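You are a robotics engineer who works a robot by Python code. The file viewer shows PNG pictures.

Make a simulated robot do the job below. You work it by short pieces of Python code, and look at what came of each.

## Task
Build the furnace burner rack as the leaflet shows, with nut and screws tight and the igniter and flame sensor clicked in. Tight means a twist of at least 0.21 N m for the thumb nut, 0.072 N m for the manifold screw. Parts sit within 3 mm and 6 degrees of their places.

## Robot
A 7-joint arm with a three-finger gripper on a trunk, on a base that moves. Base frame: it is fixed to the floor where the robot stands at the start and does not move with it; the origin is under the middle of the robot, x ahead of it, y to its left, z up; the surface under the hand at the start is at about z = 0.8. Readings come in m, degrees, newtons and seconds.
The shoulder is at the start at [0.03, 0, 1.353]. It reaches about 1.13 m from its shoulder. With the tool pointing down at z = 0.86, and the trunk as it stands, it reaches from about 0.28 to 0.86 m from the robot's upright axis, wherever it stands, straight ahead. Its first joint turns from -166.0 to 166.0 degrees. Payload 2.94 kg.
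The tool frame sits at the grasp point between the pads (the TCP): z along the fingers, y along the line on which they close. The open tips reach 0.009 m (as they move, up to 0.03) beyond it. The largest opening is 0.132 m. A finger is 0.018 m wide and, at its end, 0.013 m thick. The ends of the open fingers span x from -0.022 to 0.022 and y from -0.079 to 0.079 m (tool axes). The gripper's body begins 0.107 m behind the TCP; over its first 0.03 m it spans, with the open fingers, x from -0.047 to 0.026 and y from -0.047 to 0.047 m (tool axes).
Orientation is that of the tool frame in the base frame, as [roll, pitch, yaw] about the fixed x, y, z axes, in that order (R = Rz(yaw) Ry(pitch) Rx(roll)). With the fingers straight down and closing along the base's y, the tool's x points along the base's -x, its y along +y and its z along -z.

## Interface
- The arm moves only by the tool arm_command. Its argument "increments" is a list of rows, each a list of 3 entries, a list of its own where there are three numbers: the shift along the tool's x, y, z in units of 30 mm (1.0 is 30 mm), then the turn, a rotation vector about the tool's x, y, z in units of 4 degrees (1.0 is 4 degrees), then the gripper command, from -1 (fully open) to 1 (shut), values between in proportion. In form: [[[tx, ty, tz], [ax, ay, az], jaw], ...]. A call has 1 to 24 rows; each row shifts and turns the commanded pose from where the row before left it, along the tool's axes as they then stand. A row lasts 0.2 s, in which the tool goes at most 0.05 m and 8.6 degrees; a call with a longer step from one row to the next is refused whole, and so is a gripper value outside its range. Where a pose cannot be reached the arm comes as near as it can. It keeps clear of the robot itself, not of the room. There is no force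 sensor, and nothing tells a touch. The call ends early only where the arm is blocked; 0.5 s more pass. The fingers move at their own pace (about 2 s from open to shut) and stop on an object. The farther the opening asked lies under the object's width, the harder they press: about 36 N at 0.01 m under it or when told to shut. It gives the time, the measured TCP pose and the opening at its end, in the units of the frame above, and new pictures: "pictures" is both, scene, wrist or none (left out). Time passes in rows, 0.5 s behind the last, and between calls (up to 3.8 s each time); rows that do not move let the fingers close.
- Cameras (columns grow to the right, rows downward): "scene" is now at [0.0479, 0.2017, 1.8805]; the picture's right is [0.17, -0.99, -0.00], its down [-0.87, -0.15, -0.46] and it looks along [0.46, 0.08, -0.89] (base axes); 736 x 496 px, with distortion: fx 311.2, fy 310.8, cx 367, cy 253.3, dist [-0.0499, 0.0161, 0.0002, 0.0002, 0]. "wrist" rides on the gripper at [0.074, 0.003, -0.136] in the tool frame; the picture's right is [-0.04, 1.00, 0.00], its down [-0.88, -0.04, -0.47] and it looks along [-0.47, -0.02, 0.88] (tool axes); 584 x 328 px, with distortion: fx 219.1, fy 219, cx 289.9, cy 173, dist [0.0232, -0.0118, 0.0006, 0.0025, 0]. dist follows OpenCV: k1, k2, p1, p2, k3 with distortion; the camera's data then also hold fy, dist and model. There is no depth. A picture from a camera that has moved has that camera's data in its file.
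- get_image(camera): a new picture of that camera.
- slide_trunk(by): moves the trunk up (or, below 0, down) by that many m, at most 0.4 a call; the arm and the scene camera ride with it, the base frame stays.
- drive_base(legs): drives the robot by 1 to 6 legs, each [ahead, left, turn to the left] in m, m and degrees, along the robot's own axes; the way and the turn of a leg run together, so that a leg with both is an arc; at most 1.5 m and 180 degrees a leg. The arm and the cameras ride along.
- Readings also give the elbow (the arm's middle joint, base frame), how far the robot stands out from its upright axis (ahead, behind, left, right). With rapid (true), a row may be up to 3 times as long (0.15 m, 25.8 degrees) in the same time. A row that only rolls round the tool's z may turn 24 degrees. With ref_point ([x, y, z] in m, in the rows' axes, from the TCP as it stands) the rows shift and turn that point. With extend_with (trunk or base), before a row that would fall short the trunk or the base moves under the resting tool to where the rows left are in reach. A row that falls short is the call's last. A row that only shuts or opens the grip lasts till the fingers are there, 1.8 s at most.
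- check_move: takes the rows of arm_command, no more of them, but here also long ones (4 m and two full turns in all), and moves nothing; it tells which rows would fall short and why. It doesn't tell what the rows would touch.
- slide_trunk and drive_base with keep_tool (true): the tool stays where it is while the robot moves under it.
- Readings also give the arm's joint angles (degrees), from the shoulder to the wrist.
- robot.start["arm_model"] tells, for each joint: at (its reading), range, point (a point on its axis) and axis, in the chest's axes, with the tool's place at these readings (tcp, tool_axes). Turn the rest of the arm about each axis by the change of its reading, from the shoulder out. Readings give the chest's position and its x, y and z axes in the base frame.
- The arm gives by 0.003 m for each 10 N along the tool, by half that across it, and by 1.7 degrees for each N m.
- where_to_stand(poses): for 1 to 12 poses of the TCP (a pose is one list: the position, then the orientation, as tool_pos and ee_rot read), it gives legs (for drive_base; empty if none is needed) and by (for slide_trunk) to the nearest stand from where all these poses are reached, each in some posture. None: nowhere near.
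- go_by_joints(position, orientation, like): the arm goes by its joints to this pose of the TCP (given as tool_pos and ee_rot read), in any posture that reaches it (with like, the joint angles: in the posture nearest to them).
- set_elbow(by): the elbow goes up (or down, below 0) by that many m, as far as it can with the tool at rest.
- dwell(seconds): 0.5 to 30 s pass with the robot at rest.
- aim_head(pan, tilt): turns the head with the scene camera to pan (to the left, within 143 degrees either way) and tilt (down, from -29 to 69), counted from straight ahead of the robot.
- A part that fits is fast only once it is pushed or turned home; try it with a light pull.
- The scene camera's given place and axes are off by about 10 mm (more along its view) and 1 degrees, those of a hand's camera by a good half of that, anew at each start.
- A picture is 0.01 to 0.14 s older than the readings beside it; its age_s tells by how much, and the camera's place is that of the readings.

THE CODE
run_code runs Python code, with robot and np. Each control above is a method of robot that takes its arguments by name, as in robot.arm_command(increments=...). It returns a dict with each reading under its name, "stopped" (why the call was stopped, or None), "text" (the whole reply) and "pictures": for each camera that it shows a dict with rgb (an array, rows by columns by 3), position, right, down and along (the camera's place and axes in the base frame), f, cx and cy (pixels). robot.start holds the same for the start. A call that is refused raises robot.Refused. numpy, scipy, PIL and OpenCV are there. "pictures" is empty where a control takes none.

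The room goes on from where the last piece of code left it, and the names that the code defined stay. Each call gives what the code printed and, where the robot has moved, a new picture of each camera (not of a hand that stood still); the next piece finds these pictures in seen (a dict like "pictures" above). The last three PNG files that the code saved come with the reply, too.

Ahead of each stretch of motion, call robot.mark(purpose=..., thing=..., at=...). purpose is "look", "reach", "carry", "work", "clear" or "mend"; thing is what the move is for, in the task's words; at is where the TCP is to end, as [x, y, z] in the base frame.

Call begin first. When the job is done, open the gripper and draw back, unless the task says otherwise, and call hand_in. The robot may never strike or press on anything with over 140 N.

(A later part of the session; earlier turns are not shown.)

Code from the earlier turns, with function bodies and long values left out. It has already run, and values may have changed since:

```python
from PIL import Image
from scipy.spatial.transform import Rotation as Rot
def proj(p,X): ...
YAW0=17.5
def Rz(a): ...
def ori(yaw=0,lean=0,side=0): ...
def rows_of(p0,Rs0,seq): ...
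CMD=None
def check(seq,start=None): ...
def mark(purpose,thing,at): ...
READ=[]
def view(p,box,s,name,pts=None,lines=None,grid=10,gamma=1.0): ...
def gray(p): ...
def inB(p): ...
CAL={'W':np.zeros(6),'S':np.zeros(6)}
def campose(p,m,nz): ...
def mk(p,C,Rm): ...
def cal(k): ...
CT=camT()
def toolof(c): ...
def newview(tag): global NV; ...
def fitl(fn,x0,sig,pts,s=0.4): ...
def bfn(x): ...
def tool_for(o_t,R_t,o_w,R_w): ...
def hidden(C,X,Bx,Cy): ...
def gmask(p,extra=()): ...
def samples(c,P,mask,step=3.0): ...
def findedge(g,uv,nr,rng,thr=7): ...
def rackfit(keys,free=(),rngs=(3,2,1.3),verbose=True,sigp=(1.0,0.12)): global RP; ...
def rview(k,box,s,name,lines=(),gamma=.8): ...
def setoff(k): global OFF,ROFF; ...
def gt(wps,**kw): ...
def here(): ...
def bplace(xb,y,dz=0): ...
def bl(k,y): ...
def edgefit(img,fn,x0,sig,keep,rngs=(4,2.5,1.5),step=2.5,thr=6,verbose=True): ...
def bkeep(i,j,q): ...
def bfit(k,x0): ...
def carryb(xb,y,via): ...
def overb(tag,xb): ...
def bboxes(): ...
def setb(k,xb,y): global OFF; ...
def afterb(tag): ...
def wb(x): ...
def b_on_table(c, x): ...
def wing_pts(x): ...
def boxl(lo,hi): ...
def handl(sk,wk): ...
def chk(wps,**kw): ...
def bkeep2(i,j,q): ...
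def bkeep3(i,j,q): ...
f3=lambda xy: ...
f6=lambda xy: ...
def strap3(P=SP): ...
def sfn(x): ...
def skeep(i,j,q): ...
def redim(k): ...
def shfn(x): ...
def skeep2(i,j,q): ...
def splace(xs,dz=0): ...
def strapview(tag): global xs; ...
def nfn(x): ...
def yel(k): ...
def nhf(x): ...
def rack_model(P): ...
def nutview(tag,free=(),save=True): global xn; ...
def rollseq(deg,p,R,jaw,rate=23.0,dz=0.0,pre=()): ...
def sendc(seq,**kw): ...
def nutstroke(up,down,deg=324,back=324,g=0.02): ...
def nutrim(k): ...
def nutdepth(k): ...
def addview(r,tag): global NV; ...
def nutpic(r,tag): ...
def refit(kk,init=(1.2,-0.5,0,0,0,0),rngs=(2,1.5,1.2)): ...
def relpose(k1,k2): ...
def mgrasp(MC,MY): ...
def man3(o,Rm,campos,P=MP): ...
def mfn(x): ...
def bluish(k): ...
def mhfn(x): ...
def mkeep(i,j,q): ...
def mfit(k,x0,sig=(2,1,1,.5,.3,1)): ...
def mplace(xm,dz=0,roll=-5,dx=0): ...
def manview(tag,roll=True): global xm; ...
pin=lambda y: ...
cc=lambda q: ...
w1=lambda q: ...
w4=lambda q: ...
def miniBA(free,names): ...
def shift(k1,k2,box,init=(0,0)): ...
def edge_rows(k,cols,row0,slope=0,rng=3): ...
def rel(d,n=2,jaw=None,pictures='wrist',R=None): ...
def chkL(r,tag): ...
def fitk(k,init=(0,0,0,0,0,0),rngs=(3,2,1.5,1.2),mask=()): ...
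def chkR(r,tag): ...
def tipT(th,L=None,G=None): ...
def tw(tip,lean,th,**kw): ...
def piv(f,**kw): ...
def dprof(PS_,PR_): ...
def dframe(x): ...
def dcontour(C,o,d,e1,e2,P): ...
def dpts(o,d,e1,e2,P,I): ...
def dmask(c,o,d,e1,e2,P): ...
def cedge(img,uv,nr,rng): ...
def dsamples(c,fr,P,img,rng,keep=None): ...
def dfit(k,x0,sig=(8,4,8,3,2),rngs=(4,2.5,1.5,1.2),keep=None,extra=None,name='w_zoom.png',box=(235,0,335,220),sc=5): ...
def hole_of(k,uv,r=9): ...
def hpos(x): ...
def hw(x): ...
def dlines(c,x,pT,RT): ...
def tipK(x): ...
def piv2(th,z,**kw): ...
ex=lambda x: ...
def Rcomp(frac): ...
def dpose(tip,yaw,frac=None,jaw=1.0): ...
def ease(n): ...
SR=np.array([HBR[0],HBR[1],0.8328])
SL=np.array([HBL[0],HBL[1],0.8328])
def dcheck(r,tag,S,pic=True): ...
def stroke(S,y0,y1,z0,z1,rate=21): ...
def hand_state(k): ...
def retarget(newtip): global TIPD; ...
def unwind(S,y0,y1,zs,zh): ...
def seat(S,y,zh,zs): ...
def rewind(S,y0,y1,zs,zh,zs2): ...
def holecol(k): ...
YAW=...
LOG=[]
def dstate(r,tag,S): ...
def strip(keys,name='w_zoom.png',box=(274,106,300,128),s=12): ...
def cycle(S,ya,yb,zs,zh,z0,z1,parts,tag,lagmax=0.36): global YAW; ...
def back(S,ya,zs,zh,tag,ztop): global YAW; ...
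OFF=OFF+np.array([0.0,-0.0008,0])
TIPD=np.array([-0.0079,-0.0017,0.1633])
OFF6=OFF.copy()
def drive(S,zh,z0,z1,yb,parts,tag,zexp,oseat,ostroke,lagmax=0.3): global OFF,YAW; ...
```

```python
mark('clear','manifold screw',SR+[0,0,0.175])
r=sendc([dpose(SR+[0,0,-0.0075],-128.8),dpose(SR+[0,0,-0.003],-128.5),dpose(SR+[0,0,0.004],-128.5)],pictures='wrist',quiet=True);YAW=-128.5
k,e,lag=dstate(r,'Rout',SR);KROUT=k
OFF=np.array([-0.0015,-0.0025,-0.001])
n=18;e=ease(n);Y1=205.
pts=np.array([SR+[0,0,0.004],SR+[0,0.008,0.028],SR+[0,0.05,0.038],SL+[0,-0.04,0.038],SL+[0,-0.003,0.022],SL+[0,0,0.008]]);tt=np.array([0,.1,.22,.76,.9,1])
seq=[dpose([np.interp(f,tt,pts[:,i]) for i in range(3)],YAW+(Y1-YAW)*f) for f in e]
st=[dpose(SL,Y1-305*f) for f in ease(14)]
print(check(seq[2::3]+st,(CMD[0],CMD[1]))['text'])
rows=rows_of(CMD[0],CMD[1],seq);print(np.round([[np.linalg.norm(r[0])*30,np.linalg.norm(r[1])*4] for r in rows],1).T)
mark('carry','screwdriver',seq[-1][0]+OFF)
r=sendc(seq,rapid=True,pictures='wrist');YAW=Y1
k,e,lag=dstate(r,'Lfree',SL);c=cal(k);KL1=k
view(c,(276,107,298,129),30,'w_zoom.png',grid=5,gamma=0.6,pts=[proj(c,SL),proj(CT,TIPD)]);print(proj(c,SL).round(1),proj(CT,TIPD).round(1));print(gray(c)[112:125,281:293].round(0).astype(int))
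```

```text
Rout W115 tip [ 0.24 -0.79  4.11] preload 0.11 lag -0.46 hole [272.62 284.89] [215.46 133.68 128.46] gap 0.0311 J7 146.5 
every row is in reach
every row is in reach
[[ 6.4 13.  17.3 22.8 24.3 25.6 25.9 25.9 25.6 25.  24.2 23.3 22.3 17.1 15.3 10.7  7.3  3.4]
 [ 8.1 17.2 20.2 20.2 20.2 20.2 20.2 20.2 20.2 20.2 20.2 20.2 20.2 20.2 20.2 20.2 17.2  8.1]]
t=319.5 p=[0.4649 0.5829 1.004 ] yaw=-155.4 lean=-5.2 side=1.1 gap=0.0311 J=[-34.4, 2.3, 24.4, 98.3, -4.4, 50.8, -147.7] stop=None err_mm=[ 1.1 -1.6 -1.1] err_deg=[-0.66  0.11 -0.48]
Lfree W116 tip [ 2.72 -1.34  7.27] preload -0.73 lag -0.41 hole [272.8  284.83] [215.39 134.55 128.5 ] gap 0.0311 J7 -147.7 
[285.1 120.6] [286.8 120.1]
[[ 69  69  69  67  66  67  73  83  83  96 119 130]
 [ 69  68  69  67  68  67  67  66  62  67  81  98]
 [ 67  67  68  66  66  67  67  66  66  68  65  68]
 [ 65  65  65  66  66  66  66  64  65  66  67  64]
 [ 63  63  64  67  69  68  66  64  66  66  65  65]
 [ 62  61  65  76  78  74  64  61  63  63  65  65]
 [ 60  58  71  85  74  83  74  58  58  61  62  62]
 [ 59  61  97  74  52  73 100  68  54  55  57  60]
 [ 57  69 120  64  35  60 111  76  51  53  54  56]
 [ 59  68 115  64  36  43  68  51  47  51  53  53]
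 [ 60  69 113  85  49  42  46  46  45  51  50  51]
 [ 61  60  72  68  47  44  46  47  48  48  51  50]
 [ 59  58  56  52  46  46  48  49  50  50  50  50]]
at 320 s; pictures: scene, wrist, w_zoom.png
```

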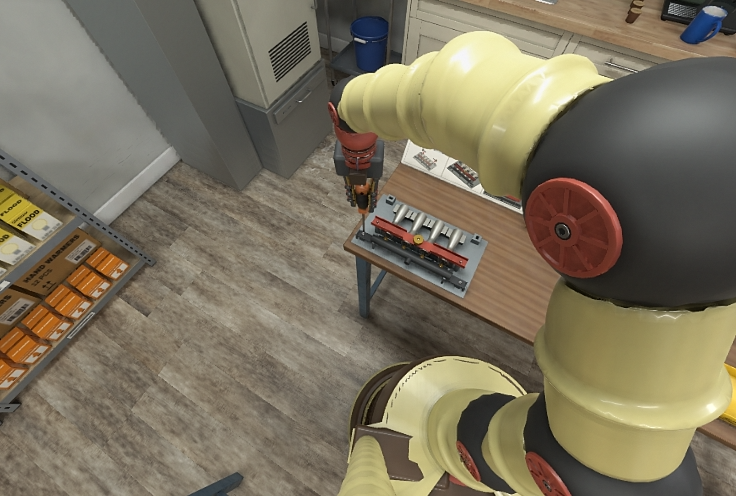

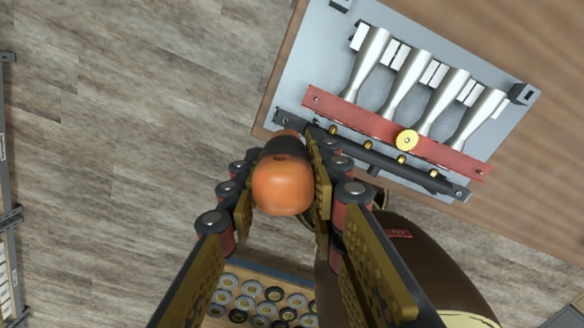

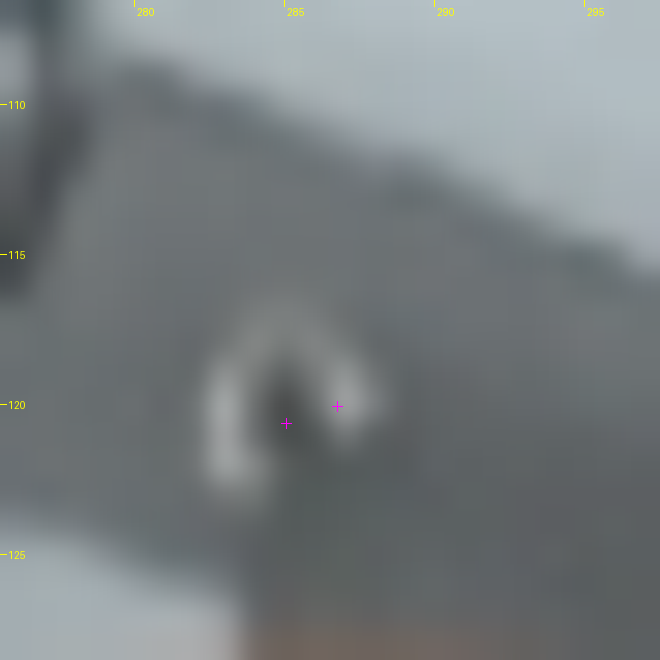

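```python
c=cal(KL1);u=proj(c,SR);b=(int(u[0])-16,int(u[1])-14,int(u[0])+14,int(u[1])+14)
a1=view(c,b,16,None,grid=5,gamma=.6,pts=[proj(c,[SR[0],SR[1],z]) for z in(.8247,.8282,.8328)])
c2=cal('W110');u=proj(c2,SL);b=(int(u[0])-16,int(u[1])-14,int(u[0])+14,int(u[1])+14)
a2=view(c2,b,16,None,grid=5,gamma=.6,pts=[proj(c2,[SL[0],SL[1],z]) for z in(.8247,.8282,.8328)])
im=Image.new('RGB',(960,448));im.paste(a1,(0,0));im.paste(a2,(480,0));im.save('w_zoom.png')
c=cal(KROUT);view(c,(276,107,298,131),26,'w_zoom2.png',grid=5,gamma=0.6,pts=[proj(c,SR-[0,0,.0045]),proj(CT,TIPD)]);print(gray(c)[114:126,282:292].round(0).astype(int))
s=mk(seen['scene'],*campose(inB(seen['scene']),CAL['S'],np.zeros(6))) if False else None
k=newview('Lfree2');s=cal('S'+k[1:]);pT,RT=toolof(cal(KL1))
view(s,(345,195,385,250),16,'r.png',grid=5,gamma=.7,pts=[proj(s,pT+RT@TIPD),proj(s,SL)])
```

```text
[[ 77  77  77  76  74  74  75  76  74  75]
 [ 75  76  74  69  68  68  70  74  73  74]
 [ 74  71  68  83 102 100  80  69  71  72]
 [ 73  68  77 122 151 149 127  77  65  70]
 [ 72  65  79 135 166 164 154 106  70  68]
 [ 73  67  78 122 143 140 132 109  72  66]
 [ 73  70  64  74  81  84  91  77  64  64]
 [ 73  72  62  46  45  50  56  55  60  62]
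 [ 72  74  65  47  43  46  50  53  58  60]
 [ 75  73  64  49  45  47  51  55  56  59]
 [ 92  74  62  50  48  50  52  54  55  57]
 [127  89  59  49  49  49  54  53  51  53]]
W117 cam-derived tool - cmd [ 0.1 -1.1 -0.5] [-0.56  0.13 -0.5 ]
at 320 s; pictures: w_zoom.png, w_zoom2.png, r.png
```

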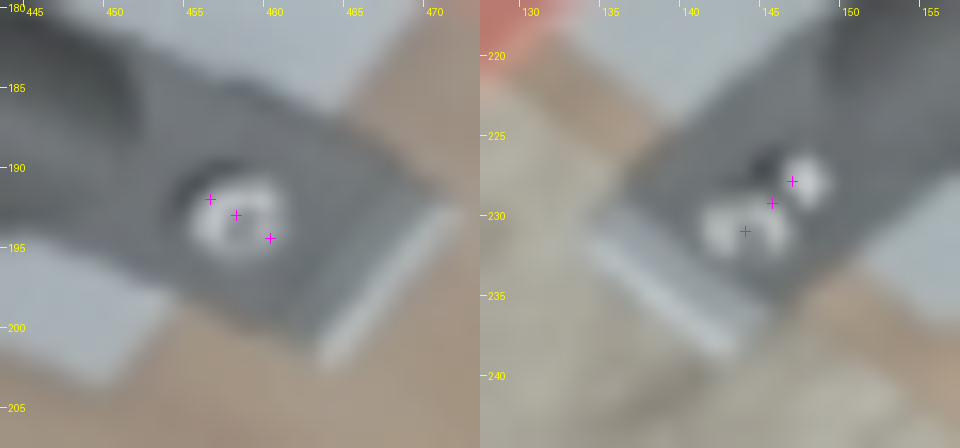

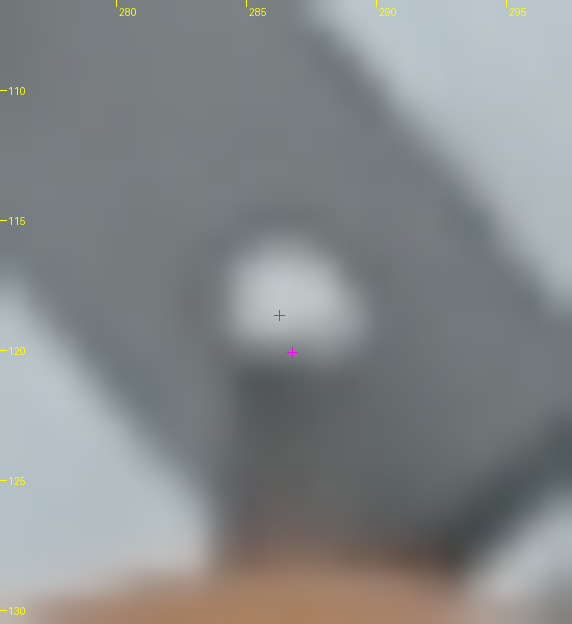

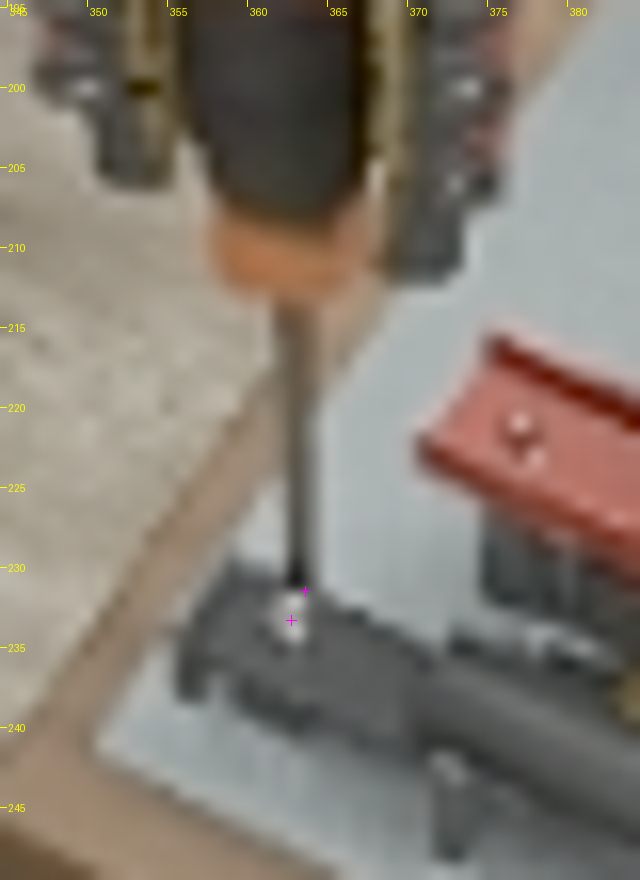

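```python
TIPD=np.array([-0.0088,-0.0018,0.1633]);AXD=dframe([0,0,0,-6.5,-0.6])[1]
OFF=OFF+np.array([0.0026,-0.0013,-0.0007])
mark('work','manifold screw',SL+[0,0,0.16])
r=sendc([dpose(SL+[0,0,0.0055],YAW),dpose(SL+[0,0,0.0042],YAW)],pictures='wrist',quiet=True)
k,e,lag=dstate(r,'Lfree3',SL);c=cal(k)
view(c,(276,109,298,131),26,'w_zoom.png',grid=5,gamma=0.6,pts=[proj(c,SL),proj(CT,TIPD)]);print(proj(c,SL).round(1),proj(CT,TIPD).round(1));print(gray(c)[115:126,281:293].round(0).astype(int))
```

```text
Lfree3 W118 tip [ 0.78 -0.45  3.75] preload -0.45 lag 0.09 hole [272.84 285.18] [216.4  134.55 128.47] gap 0.0311 J7 -147.6 
[286.2 120.7] [286.7 120.7]
[[ 74  74  74  74  75  74  75  74  74  75  76  75]
 [ 70  72  70  71  74  74  76  74  74  75  75  77]
 [ 69  67  68  77  89  92  98  86  73  72  72  73]
 [ 67  66  70 101 131 135 140 113  75  67  71  71]
 [ 66  63  80 133 153 141 139 112  71  62  63  67]
 [ 66  63  92 158 143 106  83  73  75  61  59  62]
 [ 66  64  92 149  97  66  59  71 113  72  56  58]
 [ 66  66  79 109  65  49  51  57  76  56  53  55]
 [ 66  65  65  67  51  48  51  50  54  52  52  55]
 [ 66  64  64  57  51  51  52  53  53  54  53  54]
 [ 81  69  64  57  51  52  52  52  55  56  56  55]]
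at 320 s; pictures: scene, wrist, w_zoom.png
```

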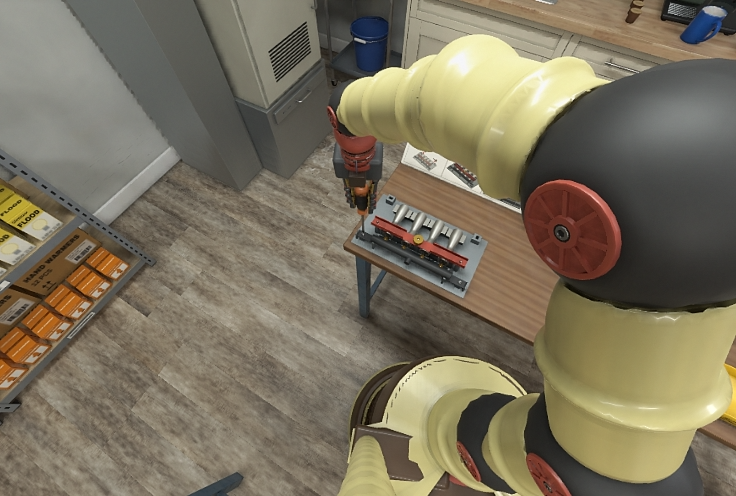

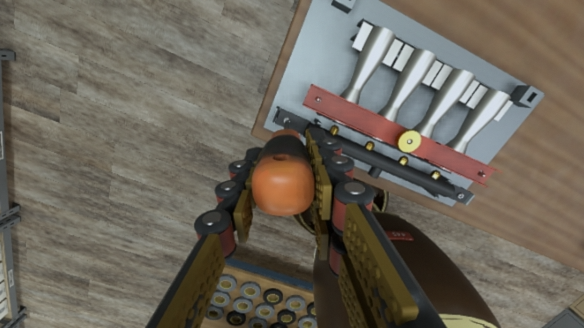

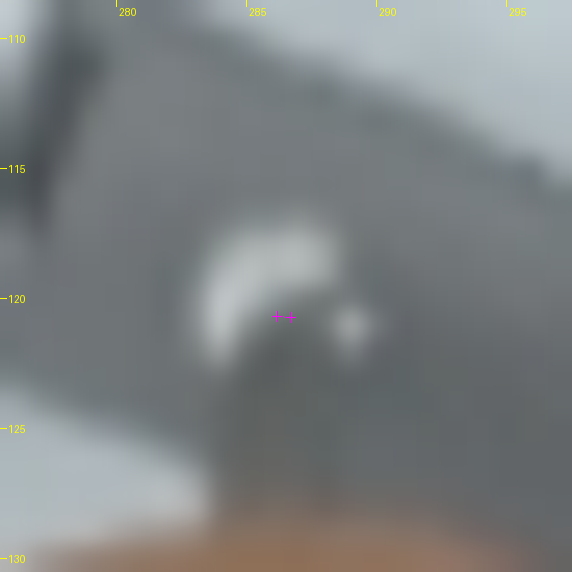

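```python
OL=OFF+np.array([0.0007,-0.0004,-0.0003])
drive(SL,4.2,-3.5,-4.7,-100,1,'L1',0.3,OL,OL+[-0.0005,0.0008,0],lagmax=0.5)
```

```text
L1seat W119 tip [ 0.2  -0.3  -0.38] preload 3.12 lag 0.1 hole [272.8  285.02] [215.36 134.55 128.48] gap 0.0311 J7 -147.0 
L1y-100 W120 tip [ 1.03  1.65 -2.56] preload 2.14 lag -0.03 hole [272.75 284.92] [214.55 134.6  128.58] gap 0.0311 J7 149.6
at 325 s; pictures: scene, wrist, w_zoom.png
```

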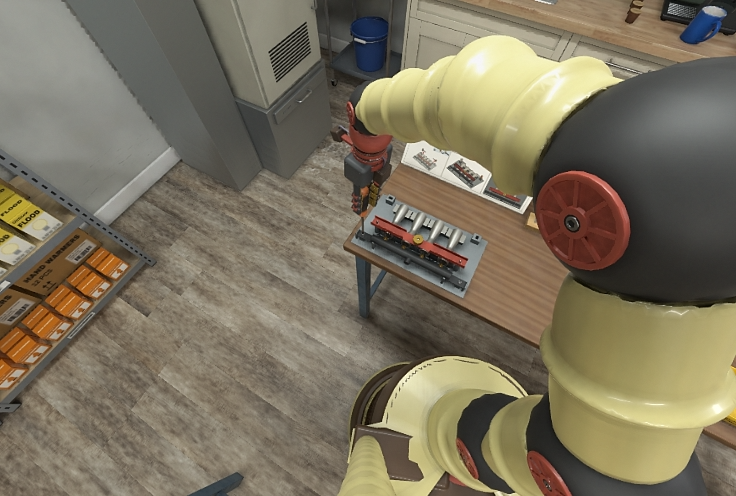

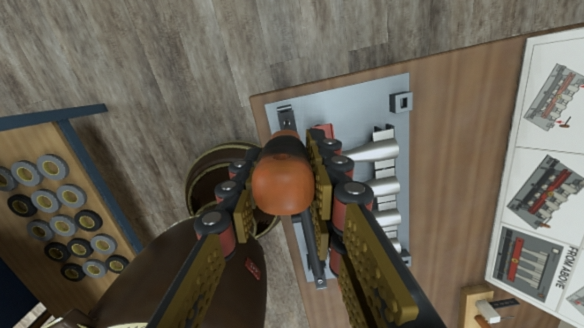

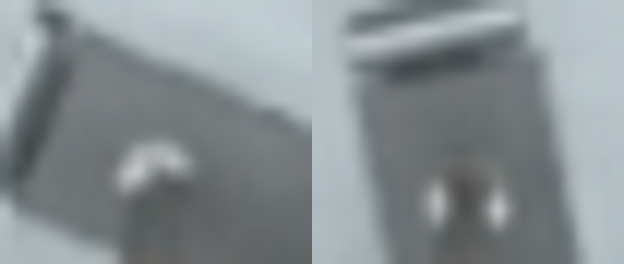

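```python
TIPD=np.array([-0.0104,-0.0018,0.1633]);AXD=dframe([0,0,0,-7.0,-0.6])[1]
def back(S,ya,zs,zh,tag,ztop,o1):
    global YAW,OFF
    n=int(np.ceil(abs(ya-YAW)/23+1.5));e=ease(n)
    P0,R0_=CMD[0].copy(),CMD[1].copy()
    seq=[(P0+[0,0,(zh-zs)*f/1000],R0_,1.0) for f in(.5,.95)]
    OFF=o1.copy();seq+=[dpose(S+[0,0,zh/1000],YAW+(ya-YAW)*f) for f in e]
    r=sendc(seq,rapid=True,pictures='wrist',quiet=True);YAW=ya;k,e,lag=dstate(r,tag,S);c=cal(k)
    view(c,(276,110,298,132),24,'w_zoom.png',grid=5,gamma=0.6,pts=[proj(c,S+[0,0,ztop/1000]),proj(CT,TIPD)]);print(proj(c,S+[0,0,ztop/1000]).round(1),proj(CT,TIPD).round(1));print(gray(c)[117:127,282:292].round(0).astype(int));return k,e
k,e=back(SL,174,-4.7,3.8,'L2free',-0.7,OL)
```

```text
L2free W121 tip [-1.5   0.03  2.55] preload -1.25 lag -0.05 hole [275.09 286.1 ] [214.48 134.66 123.  ] gap 0.0311 J7 -113.4 
[286.6 120.4] [286.8 121.9]
[[ 73  72  73  75  69  76  75  63  65  66]
 [ 71  71  93 117 113 117 119  78  59  61]
 [ 68  83 138 172 178 164 158 137  71  54]
 [ 66  98 172 195 203 193 186 183  88  50]
 [ 65  81 128 133 146 149 143 136  70  51]
 [ 66  67  91  94  75  87 103  78  53  54]
 [ 66  65  63  57  45  46  53  55  54  55]
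 [ 66  65  58  48  47  46  44  56  56  52]
 [ 65  63  59  49  50  47  45  55  58  56]
 [ 62  63  53  51  51  48  44  61  75  84]]
at 329 s; pictures: scene, wrist, w_zoom.png
```

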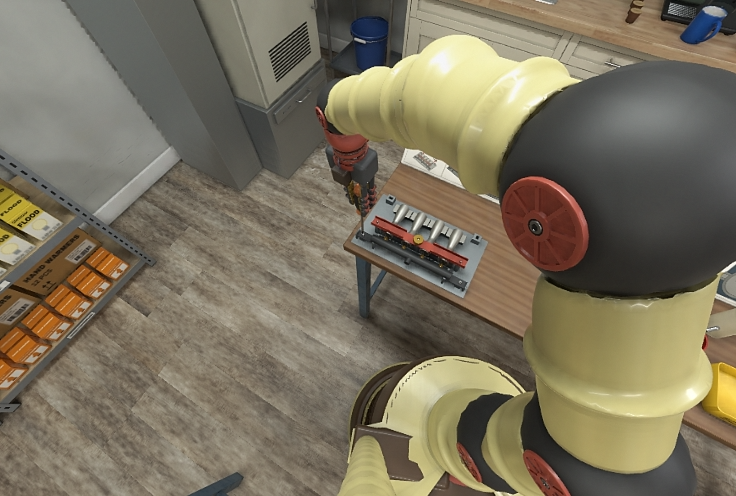

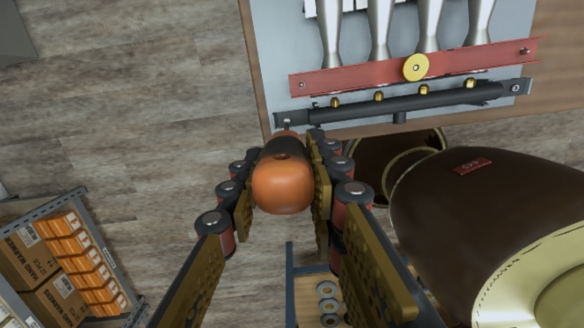

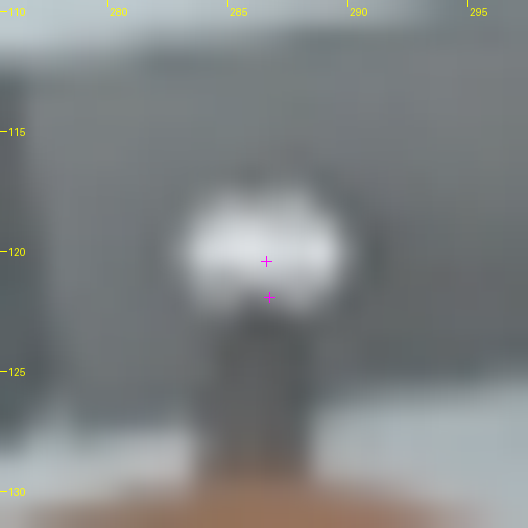

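```python
def drive(S,zh,z0,z1,yb,parts,tag,zexp,oseat,ostroke,dload,lagmax=0.3):
    global YAW,OFF,TIPD
    ya=YAW;OFF=oseat.copy();TF=TIPD.copy();TL=TF+[dload/1000,0,0]
    r=sendc([dpose(S+[0,0,(zh+(z0-zh)*f)/1000],ya) for f in(0.05,.2,.6,1)],pictures='wrist',quiet=True);k,e,lag=dstate(r,tag+'seat',S);ks=[k]
    if np.hypot(*e[:2])>1.7 or e[2]>zexp+1.6: print('not in');strip(ks,box=(274,110,300,132));return
    for i in range(parts):
        y=ya+(yb-ya)*(i+1)/parts;n=max(int(np.ceil(abs(y-YAW)/20+1.5)),2);seq=[]
        for m,f in enumerate(ease(n)):
            g=min(1,(m+1)/3) if i==0 else 1
            OFF=oseat+(ostroke-oseat)*g;TIPD=TF+(TL-TF)*g
            seq.append(dpose(S+[0,0,(z0+(z1-z0)*(i+f)/parts)/1000],YAW+(y-YAW)*f))
        TIPD=TF.copy()
        r=sendc(seq,rapid=True,pictures='wrist',quiet=True);YAW=y
        k,e,lag=dstate(r,f'{tag}y{y:.0f}',S);ks.append(k);print('   implied tip in hand',(TIPD*1000-CMD[1].T@e)[:2].round(1))
        if lag>lagmax or np.hypot(*e[:2])>3 or r['stopped']: print('stop');break
    strip(ks,box=(274,110,300,132))
TIPD=np.array([-0.0110,-0.0018,0.1633]);AXD=dframe([0,0,0,-7.2,-0.6])[1];FR=1.0
drive(SL,3.8,-4.6,-5.5,-100,1,'L2',-1.8,OL+[-0.0015,0,-0.0005],OL+[-0.0007,0.0010,0],2.5,lagmax=0.6)
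```

```text
L2seat W122 tip [ 0.17 -0.14 -2.93] preload 1.67 lag -0.03 hole [275.3  286.07] [214.51 134.63 123.  ] gap 0.0311 J7 -111.9 
L2y-100 W123 tip [ 0.71 -1.   -3.49] preload 2.32 lag 0.12 hole [272.82 285.65] [215.47 134.62 128.63] gap 0.0311 J7 147.3 
   implied tip in hand [-9.7 -2.6]
at 333 s; pictures: scene, wrist, w_zoom.png
```

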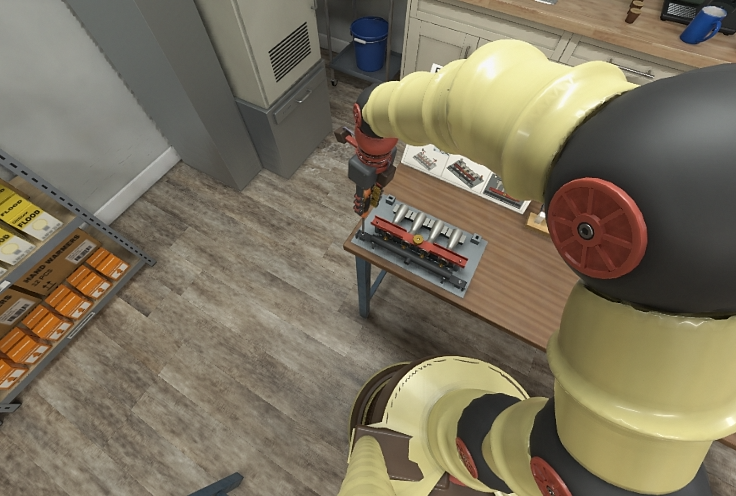

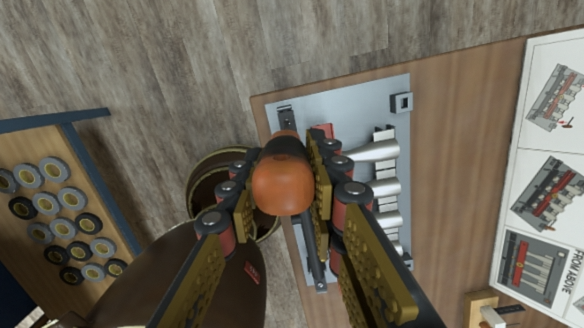

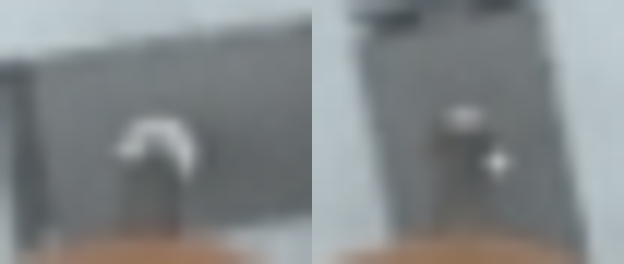

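```python
OLF=OL+np.array([-0.0012,0,-0.0008]);OLS=OL+np.array([-0.0003,0.0010,0])
def full(n,tipx,zend,parts,dload=1.8,lagmax=0.6,yb=-100):
    global TIPD,AXD
    TIPD=np.array([tipx/1000,-0.0018,0.1633]);AXD=dframe([0,0,0,-7.0+(tipx+10.4)*.36,-0.6])[1]
    zs=(CMD[0]+CMD[1]@TIPD+OFF-SL)[2]*1000
    k,e=back(SL,174,zs,zend+5.8,f'L{n}free',zend+1.8,OLF)
    import shutil;shutil.copy('w_zoom.png','w_zoom2.png')
    drive(SL,zend+5.8,zend-2.5,zend-3.3,yb,parts,f'L{n}',zend,OLF+np.r_[e[:2]*.85/1000,0],OLS,dload,lagmax=lagmax)
full(3,-10.1,-3.4,1)
```

```text
L3free W124 tip [-0.79  0.73  2.14] preload -0.26 lag -0.2 hole [275.88 286.25] [215.45 134.65 123.  ] gap 0.0311 J7 -112.6 
[287.2 120.6] [286.7 121.7]
[[ 82  80  77  78 101 119 112  83  73  74]
 [ 78  76  82 113 167 201 183 133  75  68]
 [ 76  76 107 163 178 184 170 167  88  60]
 [ 73  74 122 194 181 178 166 174 102  60]
 [ 74  73 112 157 121 133 118 145  99  62]
 [ 72  73  94 109  68  65  76 135  84  57]
 [ 73  71  68  63  52  49  56  87  65  56]
 [ 72  72  63  53  52  53  55  67  63  59]
 [ 71  70  60  53  55  54  55  65  64  60]
 [ 69  67  57  55  56  54  55  71  71  70]]
L3seat W125 tip [ 0.16 -0.05 -3.22] preload 2.68 lag -0.29 hole [272.58 286.08] [215.47 134.67 123.  ] gap 0.0311 J7 -112.4 
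L3y-100 W126 tip [ 0.64 -0.84 -3.91] preload 3.0 lag 0.17 hole [273.31 285.67] [215.54 134.63 128.74] gap 0.0311 J7 148.3 
   implied tip in hand [-8.9 -2.5]
at 342 s; pictures: scene, wrist, w_zoom2.png, w_zoom.png
```

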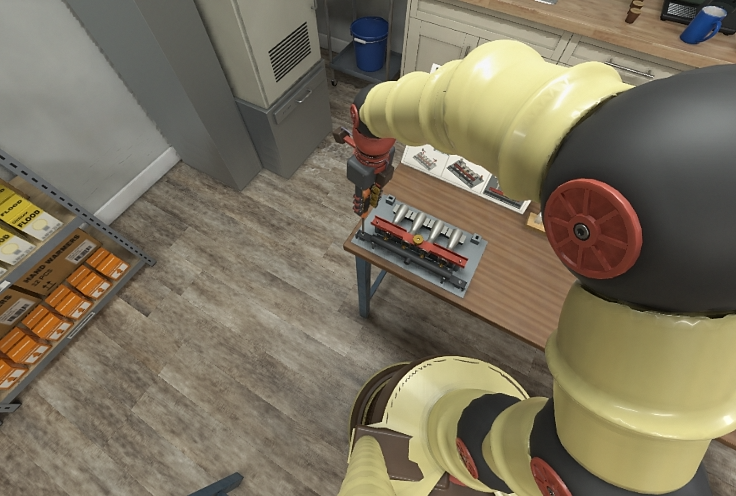

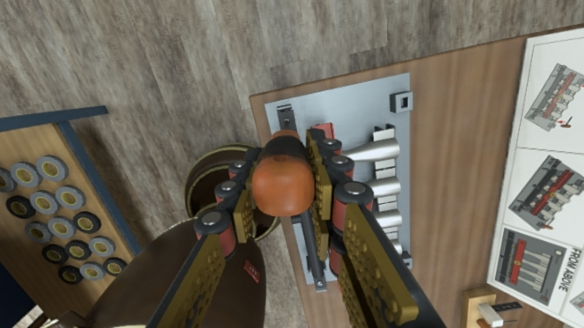

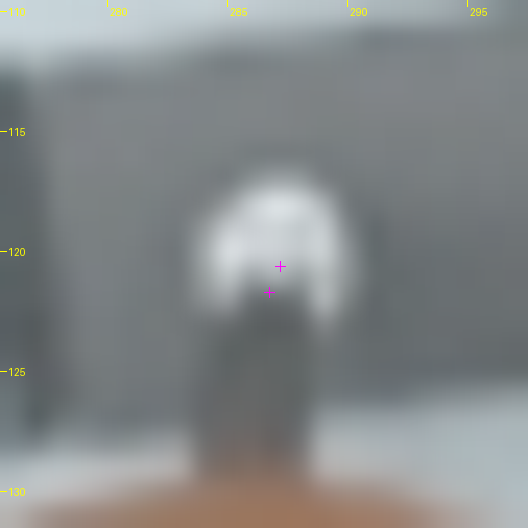

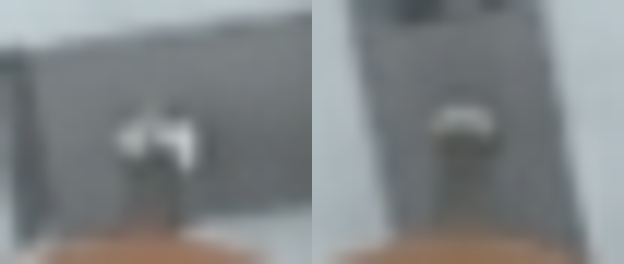

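```python
full(4,-9.6,-3.9,1,dload=1.2)
tag,k,e,lag=LOG[-1]
if tag=='L4y-100' and lag<0.45:
    tx=(TIPD*1000-CMD[1].T@e)[0]-0.6
    full(5,tx,-4.5,1,dload=1.2)
```

```text
L4free W127 tip [-1.37  1.21  2.96] preload 1.06 lag -0.31 hole [272.75 289.5 ] [215.47 134.66 129.  ] gap 0.0311 J7 -112.6 
[287.5 119.6] [286.7 121.3]
[[ 78  76  78  98 124 149 141 106  69  68]
 [ 76  74  94 151 172 188 177 122  84  64]
 [ 73  75 110 175 171 188 195 142 115  65]
 [ 72  72  93 137 131 162 167 129 120  70]
 [ 71  69  76 103  99 117 134 141 115  66]
 [ 69  69  63  59  57  54  71 104  77  58]
 [ 69  68  62  49  46  42  43  67  62  58]
 [ 71  70  62  51  50  46  46  59  61  57]
 [ 68  66  63  53  51  48  46  63  63  61]
 [ 70  70  60  54  54  48  52  88  97 100]]
L4seat W128 tip [ 0.42 -0.35 -3.23] preload 3.17 lag -0.27 hole [272.79 289.6 ] [215.53 134.67 128.75] gap 0.0311 J7 -112.6 
L4y-100 W129 tip [ 0.85 -0.02 -4.21] preload 3.13 lag -0.03 hole [272.91 285.62] [216.44 134.72 129.  ] gap 0.0311 J7 148.5 
   implied tip in hand [-9.2 -2.6]
L5free W130 tip [-0.01  1.13  1.83] preload 0.53 lag -0.31 hole [272.72 289.78] [215.59 135.3  129.  ] gap 0.0311 J7 -112.3 
[287.6 120.9] [286.7 121.5]
[[ 74  74  75  74  76  88  83  76  67  68]
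 [ 75  71  70  83 108 129 123 117  76  62]
 [ 73  70  74 108 136 123 121 149 113  64]
 [ 70  69  87 127 123  95  93 130 143  76]
 [ 69  68  80 103  88  71  71 104 140  76]
 [ 68  67  65  63  53  49  61 104  98  58]
 [ 66  67  60  50  48  48  55  88  66  52]
 [ 67  66  61  50  49  50  51  65  60  55]
 [ 64  65  58  51  51  51  51  61  61  55]
 [ 64  63  58  51  52  50  49  59  62  58]]
L5seat W131 tip [ 0.55 -0.36 -4.25] preload 2.75 lag -0.54 hole [272.82 289.79] [215.58 135.3  123.  ] gap 0.0311 J7 -111.8 
L5y-100 W132 tip [ 1.12 -0.19 -4.63] preload 3.31 lag 0.13 hole [272.76 285.22] [216.51 135.3  129.  ] gap 0.0311 J7 148.1 
   implied tip in hand [-9.3 -2.9]
at 359 s; pictures: scene, wrist, w_zoom2.png, w_zoom.png
```

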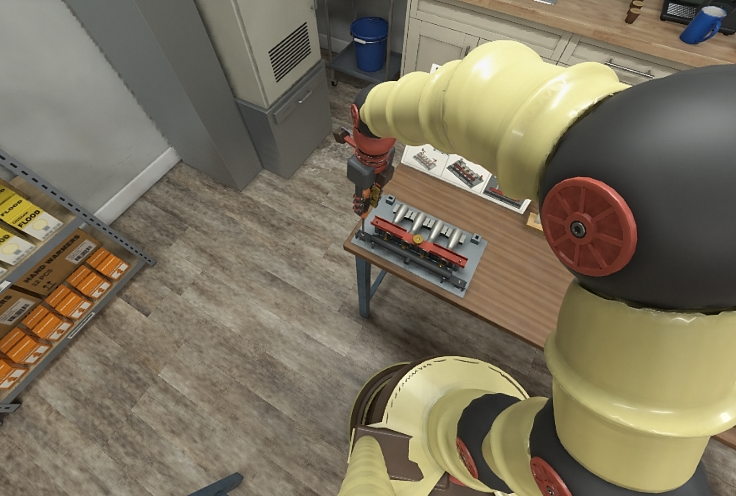

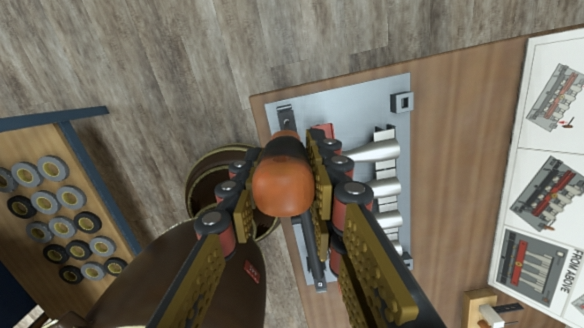

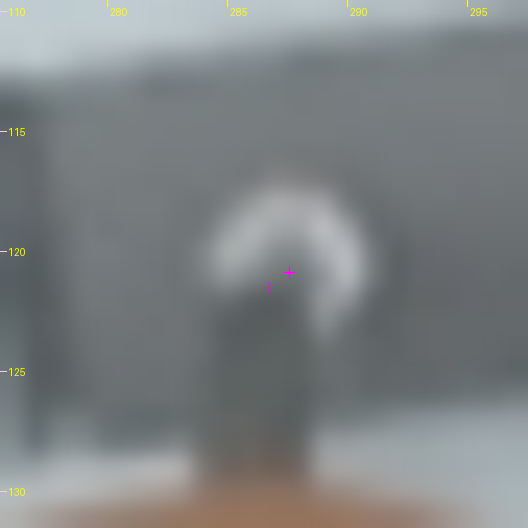

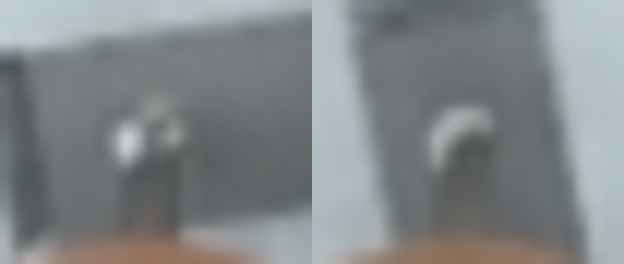

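```python
full(6,-9.9,-5.0,3,dload=1.2,lagmax=0.45)
```

```text
L6free W133 tip [-0.91  1.07  0.84] preload 0.04 lag -0.51 hole [272.93 289.96] [216.46 135.3  123.  ] gap 0.0311 J7 -112.5 
[287.4 120.3] [286.7 121.6]
[[ 78  76  74  70  78  96  96  90  70  70]
 [ 75  73  71  87 121 156 160 145  87  64]
 [ 74  71  77 113 143 172 162 140 121  71]
 [ 71  71  97 140 139 170 159 135 160  86]
 [ 71  73 111 166 128 135 111 125 133  74]
 [ 69  67  72  86  66  64  68 120  87  58]
 [ 68  66  59  48  46  45  49  74  64  58]
 [ 70  68  61  51  50  49  50  62  66  60]
 [ 67  67  60  52  51  49  50  63  65  58]
 [ 65  64  58  54  52  50  49  68  71  70]]
L6seat W134 tip [ 0.67 -0.29 -5.22] preload 2.28 lag -0.12 hole [272.8  289.55] [216.46 135.3  129.  ] gap 0.0311 J7 -112.7 
L6y83 W135 tip [ 0.04  1.16 -5.27] preload 2.64 lag 0.02 hole [272.59 290.17] [216.5  129.49 129.  ] gap 0.0311 J7 -26.3 
   implied tip in hand [-8.1 -1.9]
L6y-9 W136 tip [ 1.17  0.61 -5.37] preload 2.8 lag -0.14 hole [273.13 289.75] [216.48 129.5  129.  ] gap 0.0311 J7 53.7 
   implied tip in hand [-8.2 -2.5]
L6y-100 W137 tip [ 0.96 -0.32 -5.42] preload 3.02 lag -0.22 hole [272.65 285.43] [216.58 135.3  129.  ] gap 0.0311 J7 148.9 
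   implied tip in hand [-9.1 -2.7]
at 369 s; pictures: scene, wrist, w_zoom2.png, w_zoom.png
```

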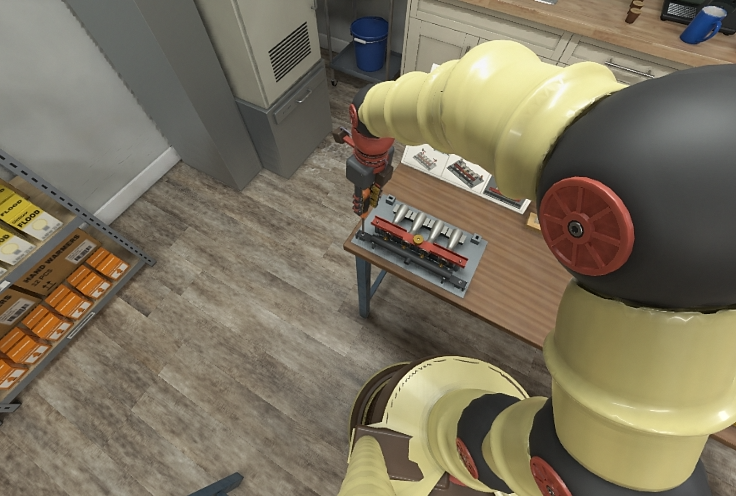

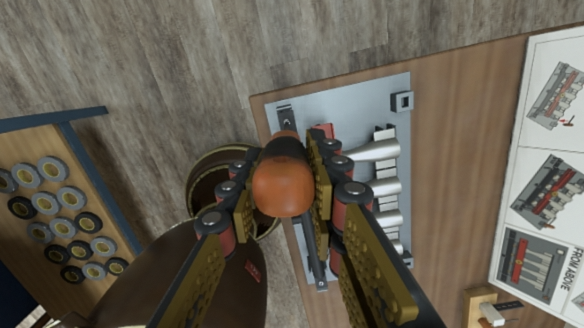

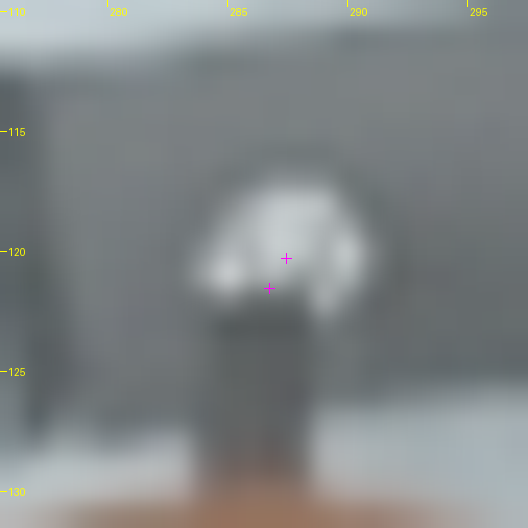

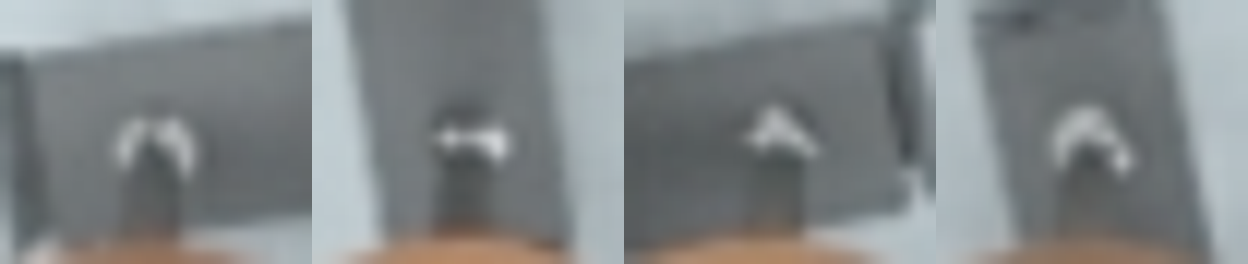

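```python
full(7,-9.9,-5.8,4,dload=1.2,lagmax=0.38)
```

```text
L7free W138 tip [0.6  1.35 1.24] preload 1.24 lag -0.48 hole [273.12 289.82] [216.51 135.3  123.  ] gap 0.0311 J7 -112.0 
[287.8 121.3] [286.7 121.6]
[[ 79  78  78  75  76  76  75  75  73  72]
 [ 77  76  73  76 104 126 124 105  75  67]
 [ 76  73  71 100 160 196 189 148 101  63]
 [ 75  73  77 118 167 194 190 121 110  66]
 [ 72  73  76 107 124 153 162  92 117  65]
 [ 69  70  66  62  62  69  74  75 109  66]
 [ 69  69  63  50  43  38  64 128 110  63]
 [ 69  70  63  50  47  43  48  77  71  57]
 [ 68  68  61  52  49  45  44  55  62  58]
 [ 66  65  59  53  52  48  46  58  62  59]]
L7seat W139 tip [ 0.36 -0.2  -5.46] preload 2.84 lag -0.45 hole [272.83 289.76] [216.54 135.3  123.  ] gap 0.0311 J7 -111.9 
L7y106 W140 tip [-0.37  0.9  -6.02] preload 2.62 lag -0.04 hole [272.86 289.81] [217.  129.5 129. ] gap 0.0311 J7 -46.0 
   implied tip in hand [-8.2 -1.9]
L7y37 W141 tip [ 0.95  0.9  -6.26] preload 2.58 lag 0.03 hole [273.09 285.71] [217.45 129.49 129.  ] gap 0.0311 J7 13.6 
   implied tip in hand [-7.9 -1.9]
L7y-32 W142 tip [ 0.97 -0.11 -6.22] preload 2.83 lag -0.05 hole [272.91 285.69] [216.61 135.3  129.  ] gap 0.0311 J7 75.3 
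   implied tip in hand [-8.3 -2.1]
L7y-100 W143 tip [ 0.46  0.   -5.6 ] preload 3.64 lag 1.1 hole [272.23 285.11] [217.5 135.3 129. ] gap 0.0311 J7 146.8 
   implied tip in hand [-9.3 -2.2]
stop
at 380 s; pictures: scene, wrist, w_zoom2.png, w_zoom.png
```

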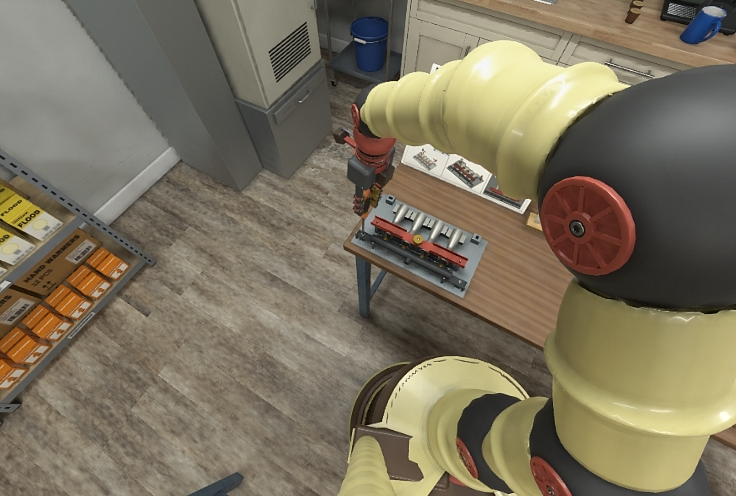

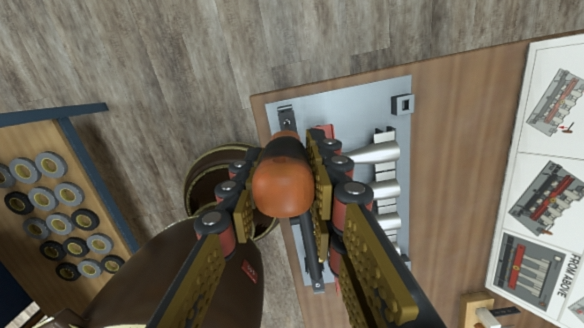

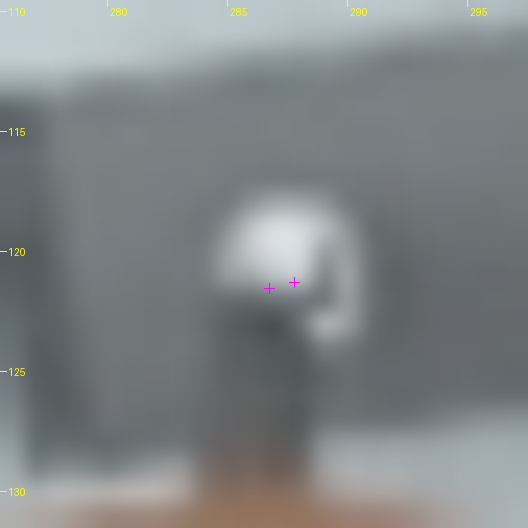

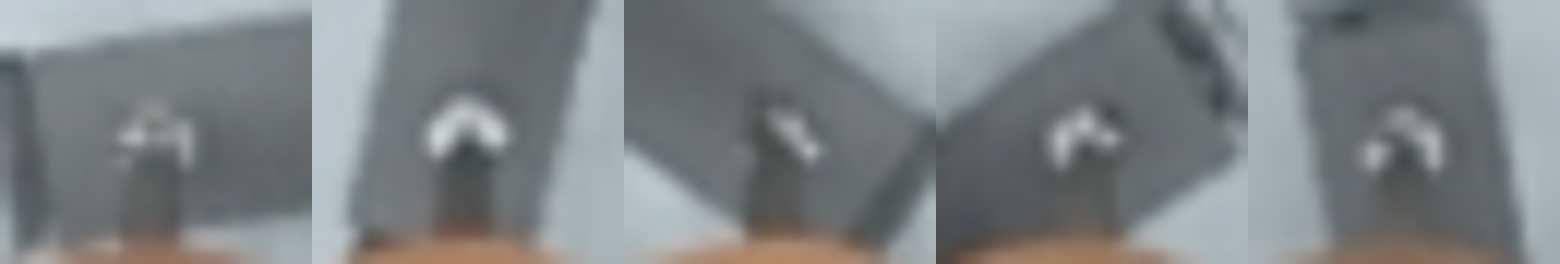

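```python
mark('clear','manifold screw',SL+[0,0,0.175])
P0,R0_=CMD[0].copy(),CMD[1].copy();t0=P0+R0_@TIPD
def about(t,dyaw,dz): R=Rz(dyaw)@R0_;return (t+[0,0,dz]-R@TIPD,R,1.0)
r=sendc([about(t0,1.6,0.0005),about(t0,2.0,0.006),about(t0,2.0,0.014)],pictures='wrist',quiet=True)
k,e,lag=dstate(r,'Lout',SL);KLOUT=k
c=cal(k);view(c,(276,110,298,132),24,'w_zoom.png',grid=5,gamma=0.6,pts=[proj(c,SL-[0,0,.0045]),proj(CT,TIPD)])
OFF=np.array([-0.0025,-0.002,0.001]);ROFF=np.eye(3)
GP=np.array([0.009,0,0.005]);LD=0.160;print(tipT(-7))
def tw(tip,lean,th,**kw):
    R=ori(-90,lean);return dict(p=np.array(tip)-R@tipT(th),R=R,**kw)
t1=here()[0]+CMD[1]@tipT(-7);TP=np.array([0.6975,0.160,0.800])
wps=[tw(t1+[0.004,-0.008,0.03],-7,-7,v=0.02),tw([0.50,0.53,0.89],-9,-7,v=0.04),tw([0.665,0.225,0.875],-24,-7,v=0.045),tw(TP+[0,0.002,0.03],-27,-7,v=0.035),tw(TP+[0,0,0.008],-27,-7,v=0.015)]
def lay(f,**kw):
    psi=20+67.3*f;lean=-27*(1-f);return tw(TP+[0,-0.014*f,0.002*f],lean,psi+lean,**kw)
print(chk(wps+[lay(f) for f in(.3,.6,1)])['text']);print([lay(f)['p'].round(4) for f in(0,.3,.6,.9,1)])
mark('carry','screwdriver',lay(1)['p'])
r=gt(wps,pictures='both')
```

```text
Lout W144 tip [-0.73  0.08  4.21] preload -0.55 lag -0.31 hole [272.48 285.08] [217.49 135.3  123.  ] gap 0.0311 J7 146.5 
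[-0.0105  0.      0.1638]
every row is in reach
every row is in reach
[array([0.6975, 0.095 , 0.9507]), array([0.6975, 0.0424, 0.9246]), array([0.6975, 0.0027, 0.8835]), array([ 0.6975, -0.0197,  0.8326]), array([ 0.6975, -0.0228,  0.8145])]
t=385.4 p=[0.6995 0.0949 0.9545] yaw=-90.3 lean=-26.5 side=-0.4 gap=0.0311 J=[38.2, 13.8, 28.9, 86.2, 28.4, 63.1, 56.2] stop=None err_mm=[-0.5 -2.  -3.2] err_deg=[-0.5   0.36 -0.12]
at 385 s; pictures: scene, wrist, w_zoom.png
```

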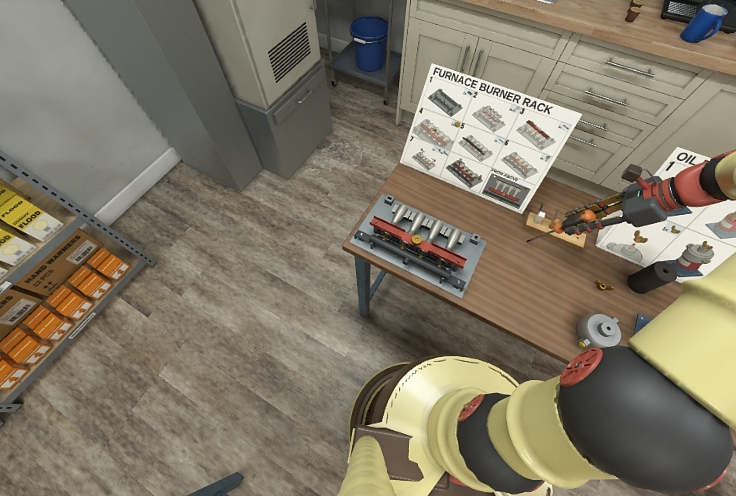

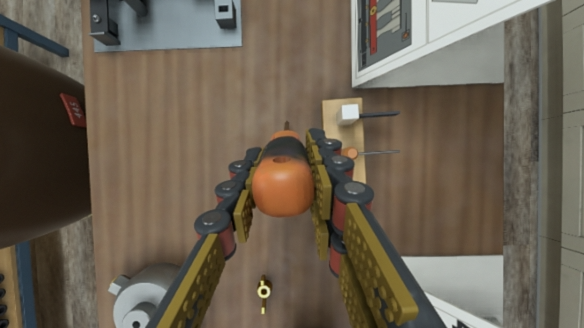

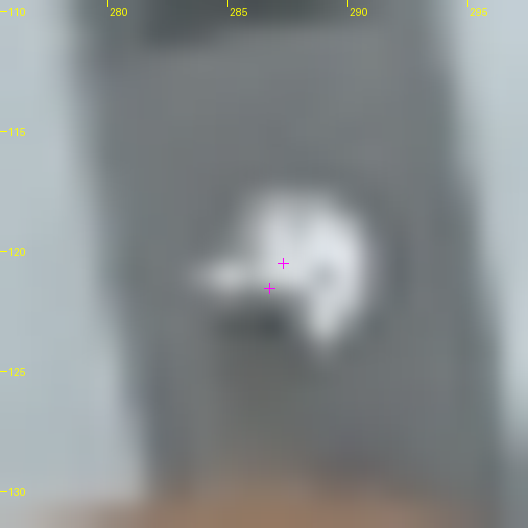

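```python
k=newview('laystart');KLAY0=k
OFF=np.array([-0.0015,-0.002,-0.001])
def lay(f,**kw):
    psi=20+67.3*f;lean=-27*max(0,1-f/.9);return tw(TP+[0,-0.014*f,0.002*f-0.001],lean,psi+lean,**kw)
wps=[lay(0,v=0.007)]+[lay(f,v=0.016) for f in np.linspace(0,0.66,10)[1:]]
r=gt(wps,acc=2,pictures='both')
k=addview(r,'lay1');KLAY1=k
th=20+67.3*.66-27*(1-.66/.9);print(th)
x0=np.r_[tipT(th)*1000,th,-.5]+[0,-2,0,0,0]
xl=dfit(k,x0,rngs=(8,5,3,1.5,1.2),box=(235,0,335,250),sc=4)
```

```text
W145 cam-derived tool - cmd [-1.9 -0.9 -3.3] [-0.47  0.35 -0.24]
t=387.8 p=[ 0.6967 -0.0031  0.8751] yaw=-90.5 lean=-7.8 side=0.1 gap=0.0311 J=[39.8, 17.2, 31.4, 85.7, 10.1, 48.4, 63.7] stop=None err_mm=[-2.3 -2.   0.9] err_deg=[ 0.6  -0.1  -0.51]
57.21800000000001
tip [137.86  -0.69  91.85  56.8   -0.07] sd [0.93 0.2  1.64 0.76 0.08] butt [-34.5  -0.5 -21. ] med 0.28 270
at 388 s; pictures: scene, wrist, w_zoom.png
```

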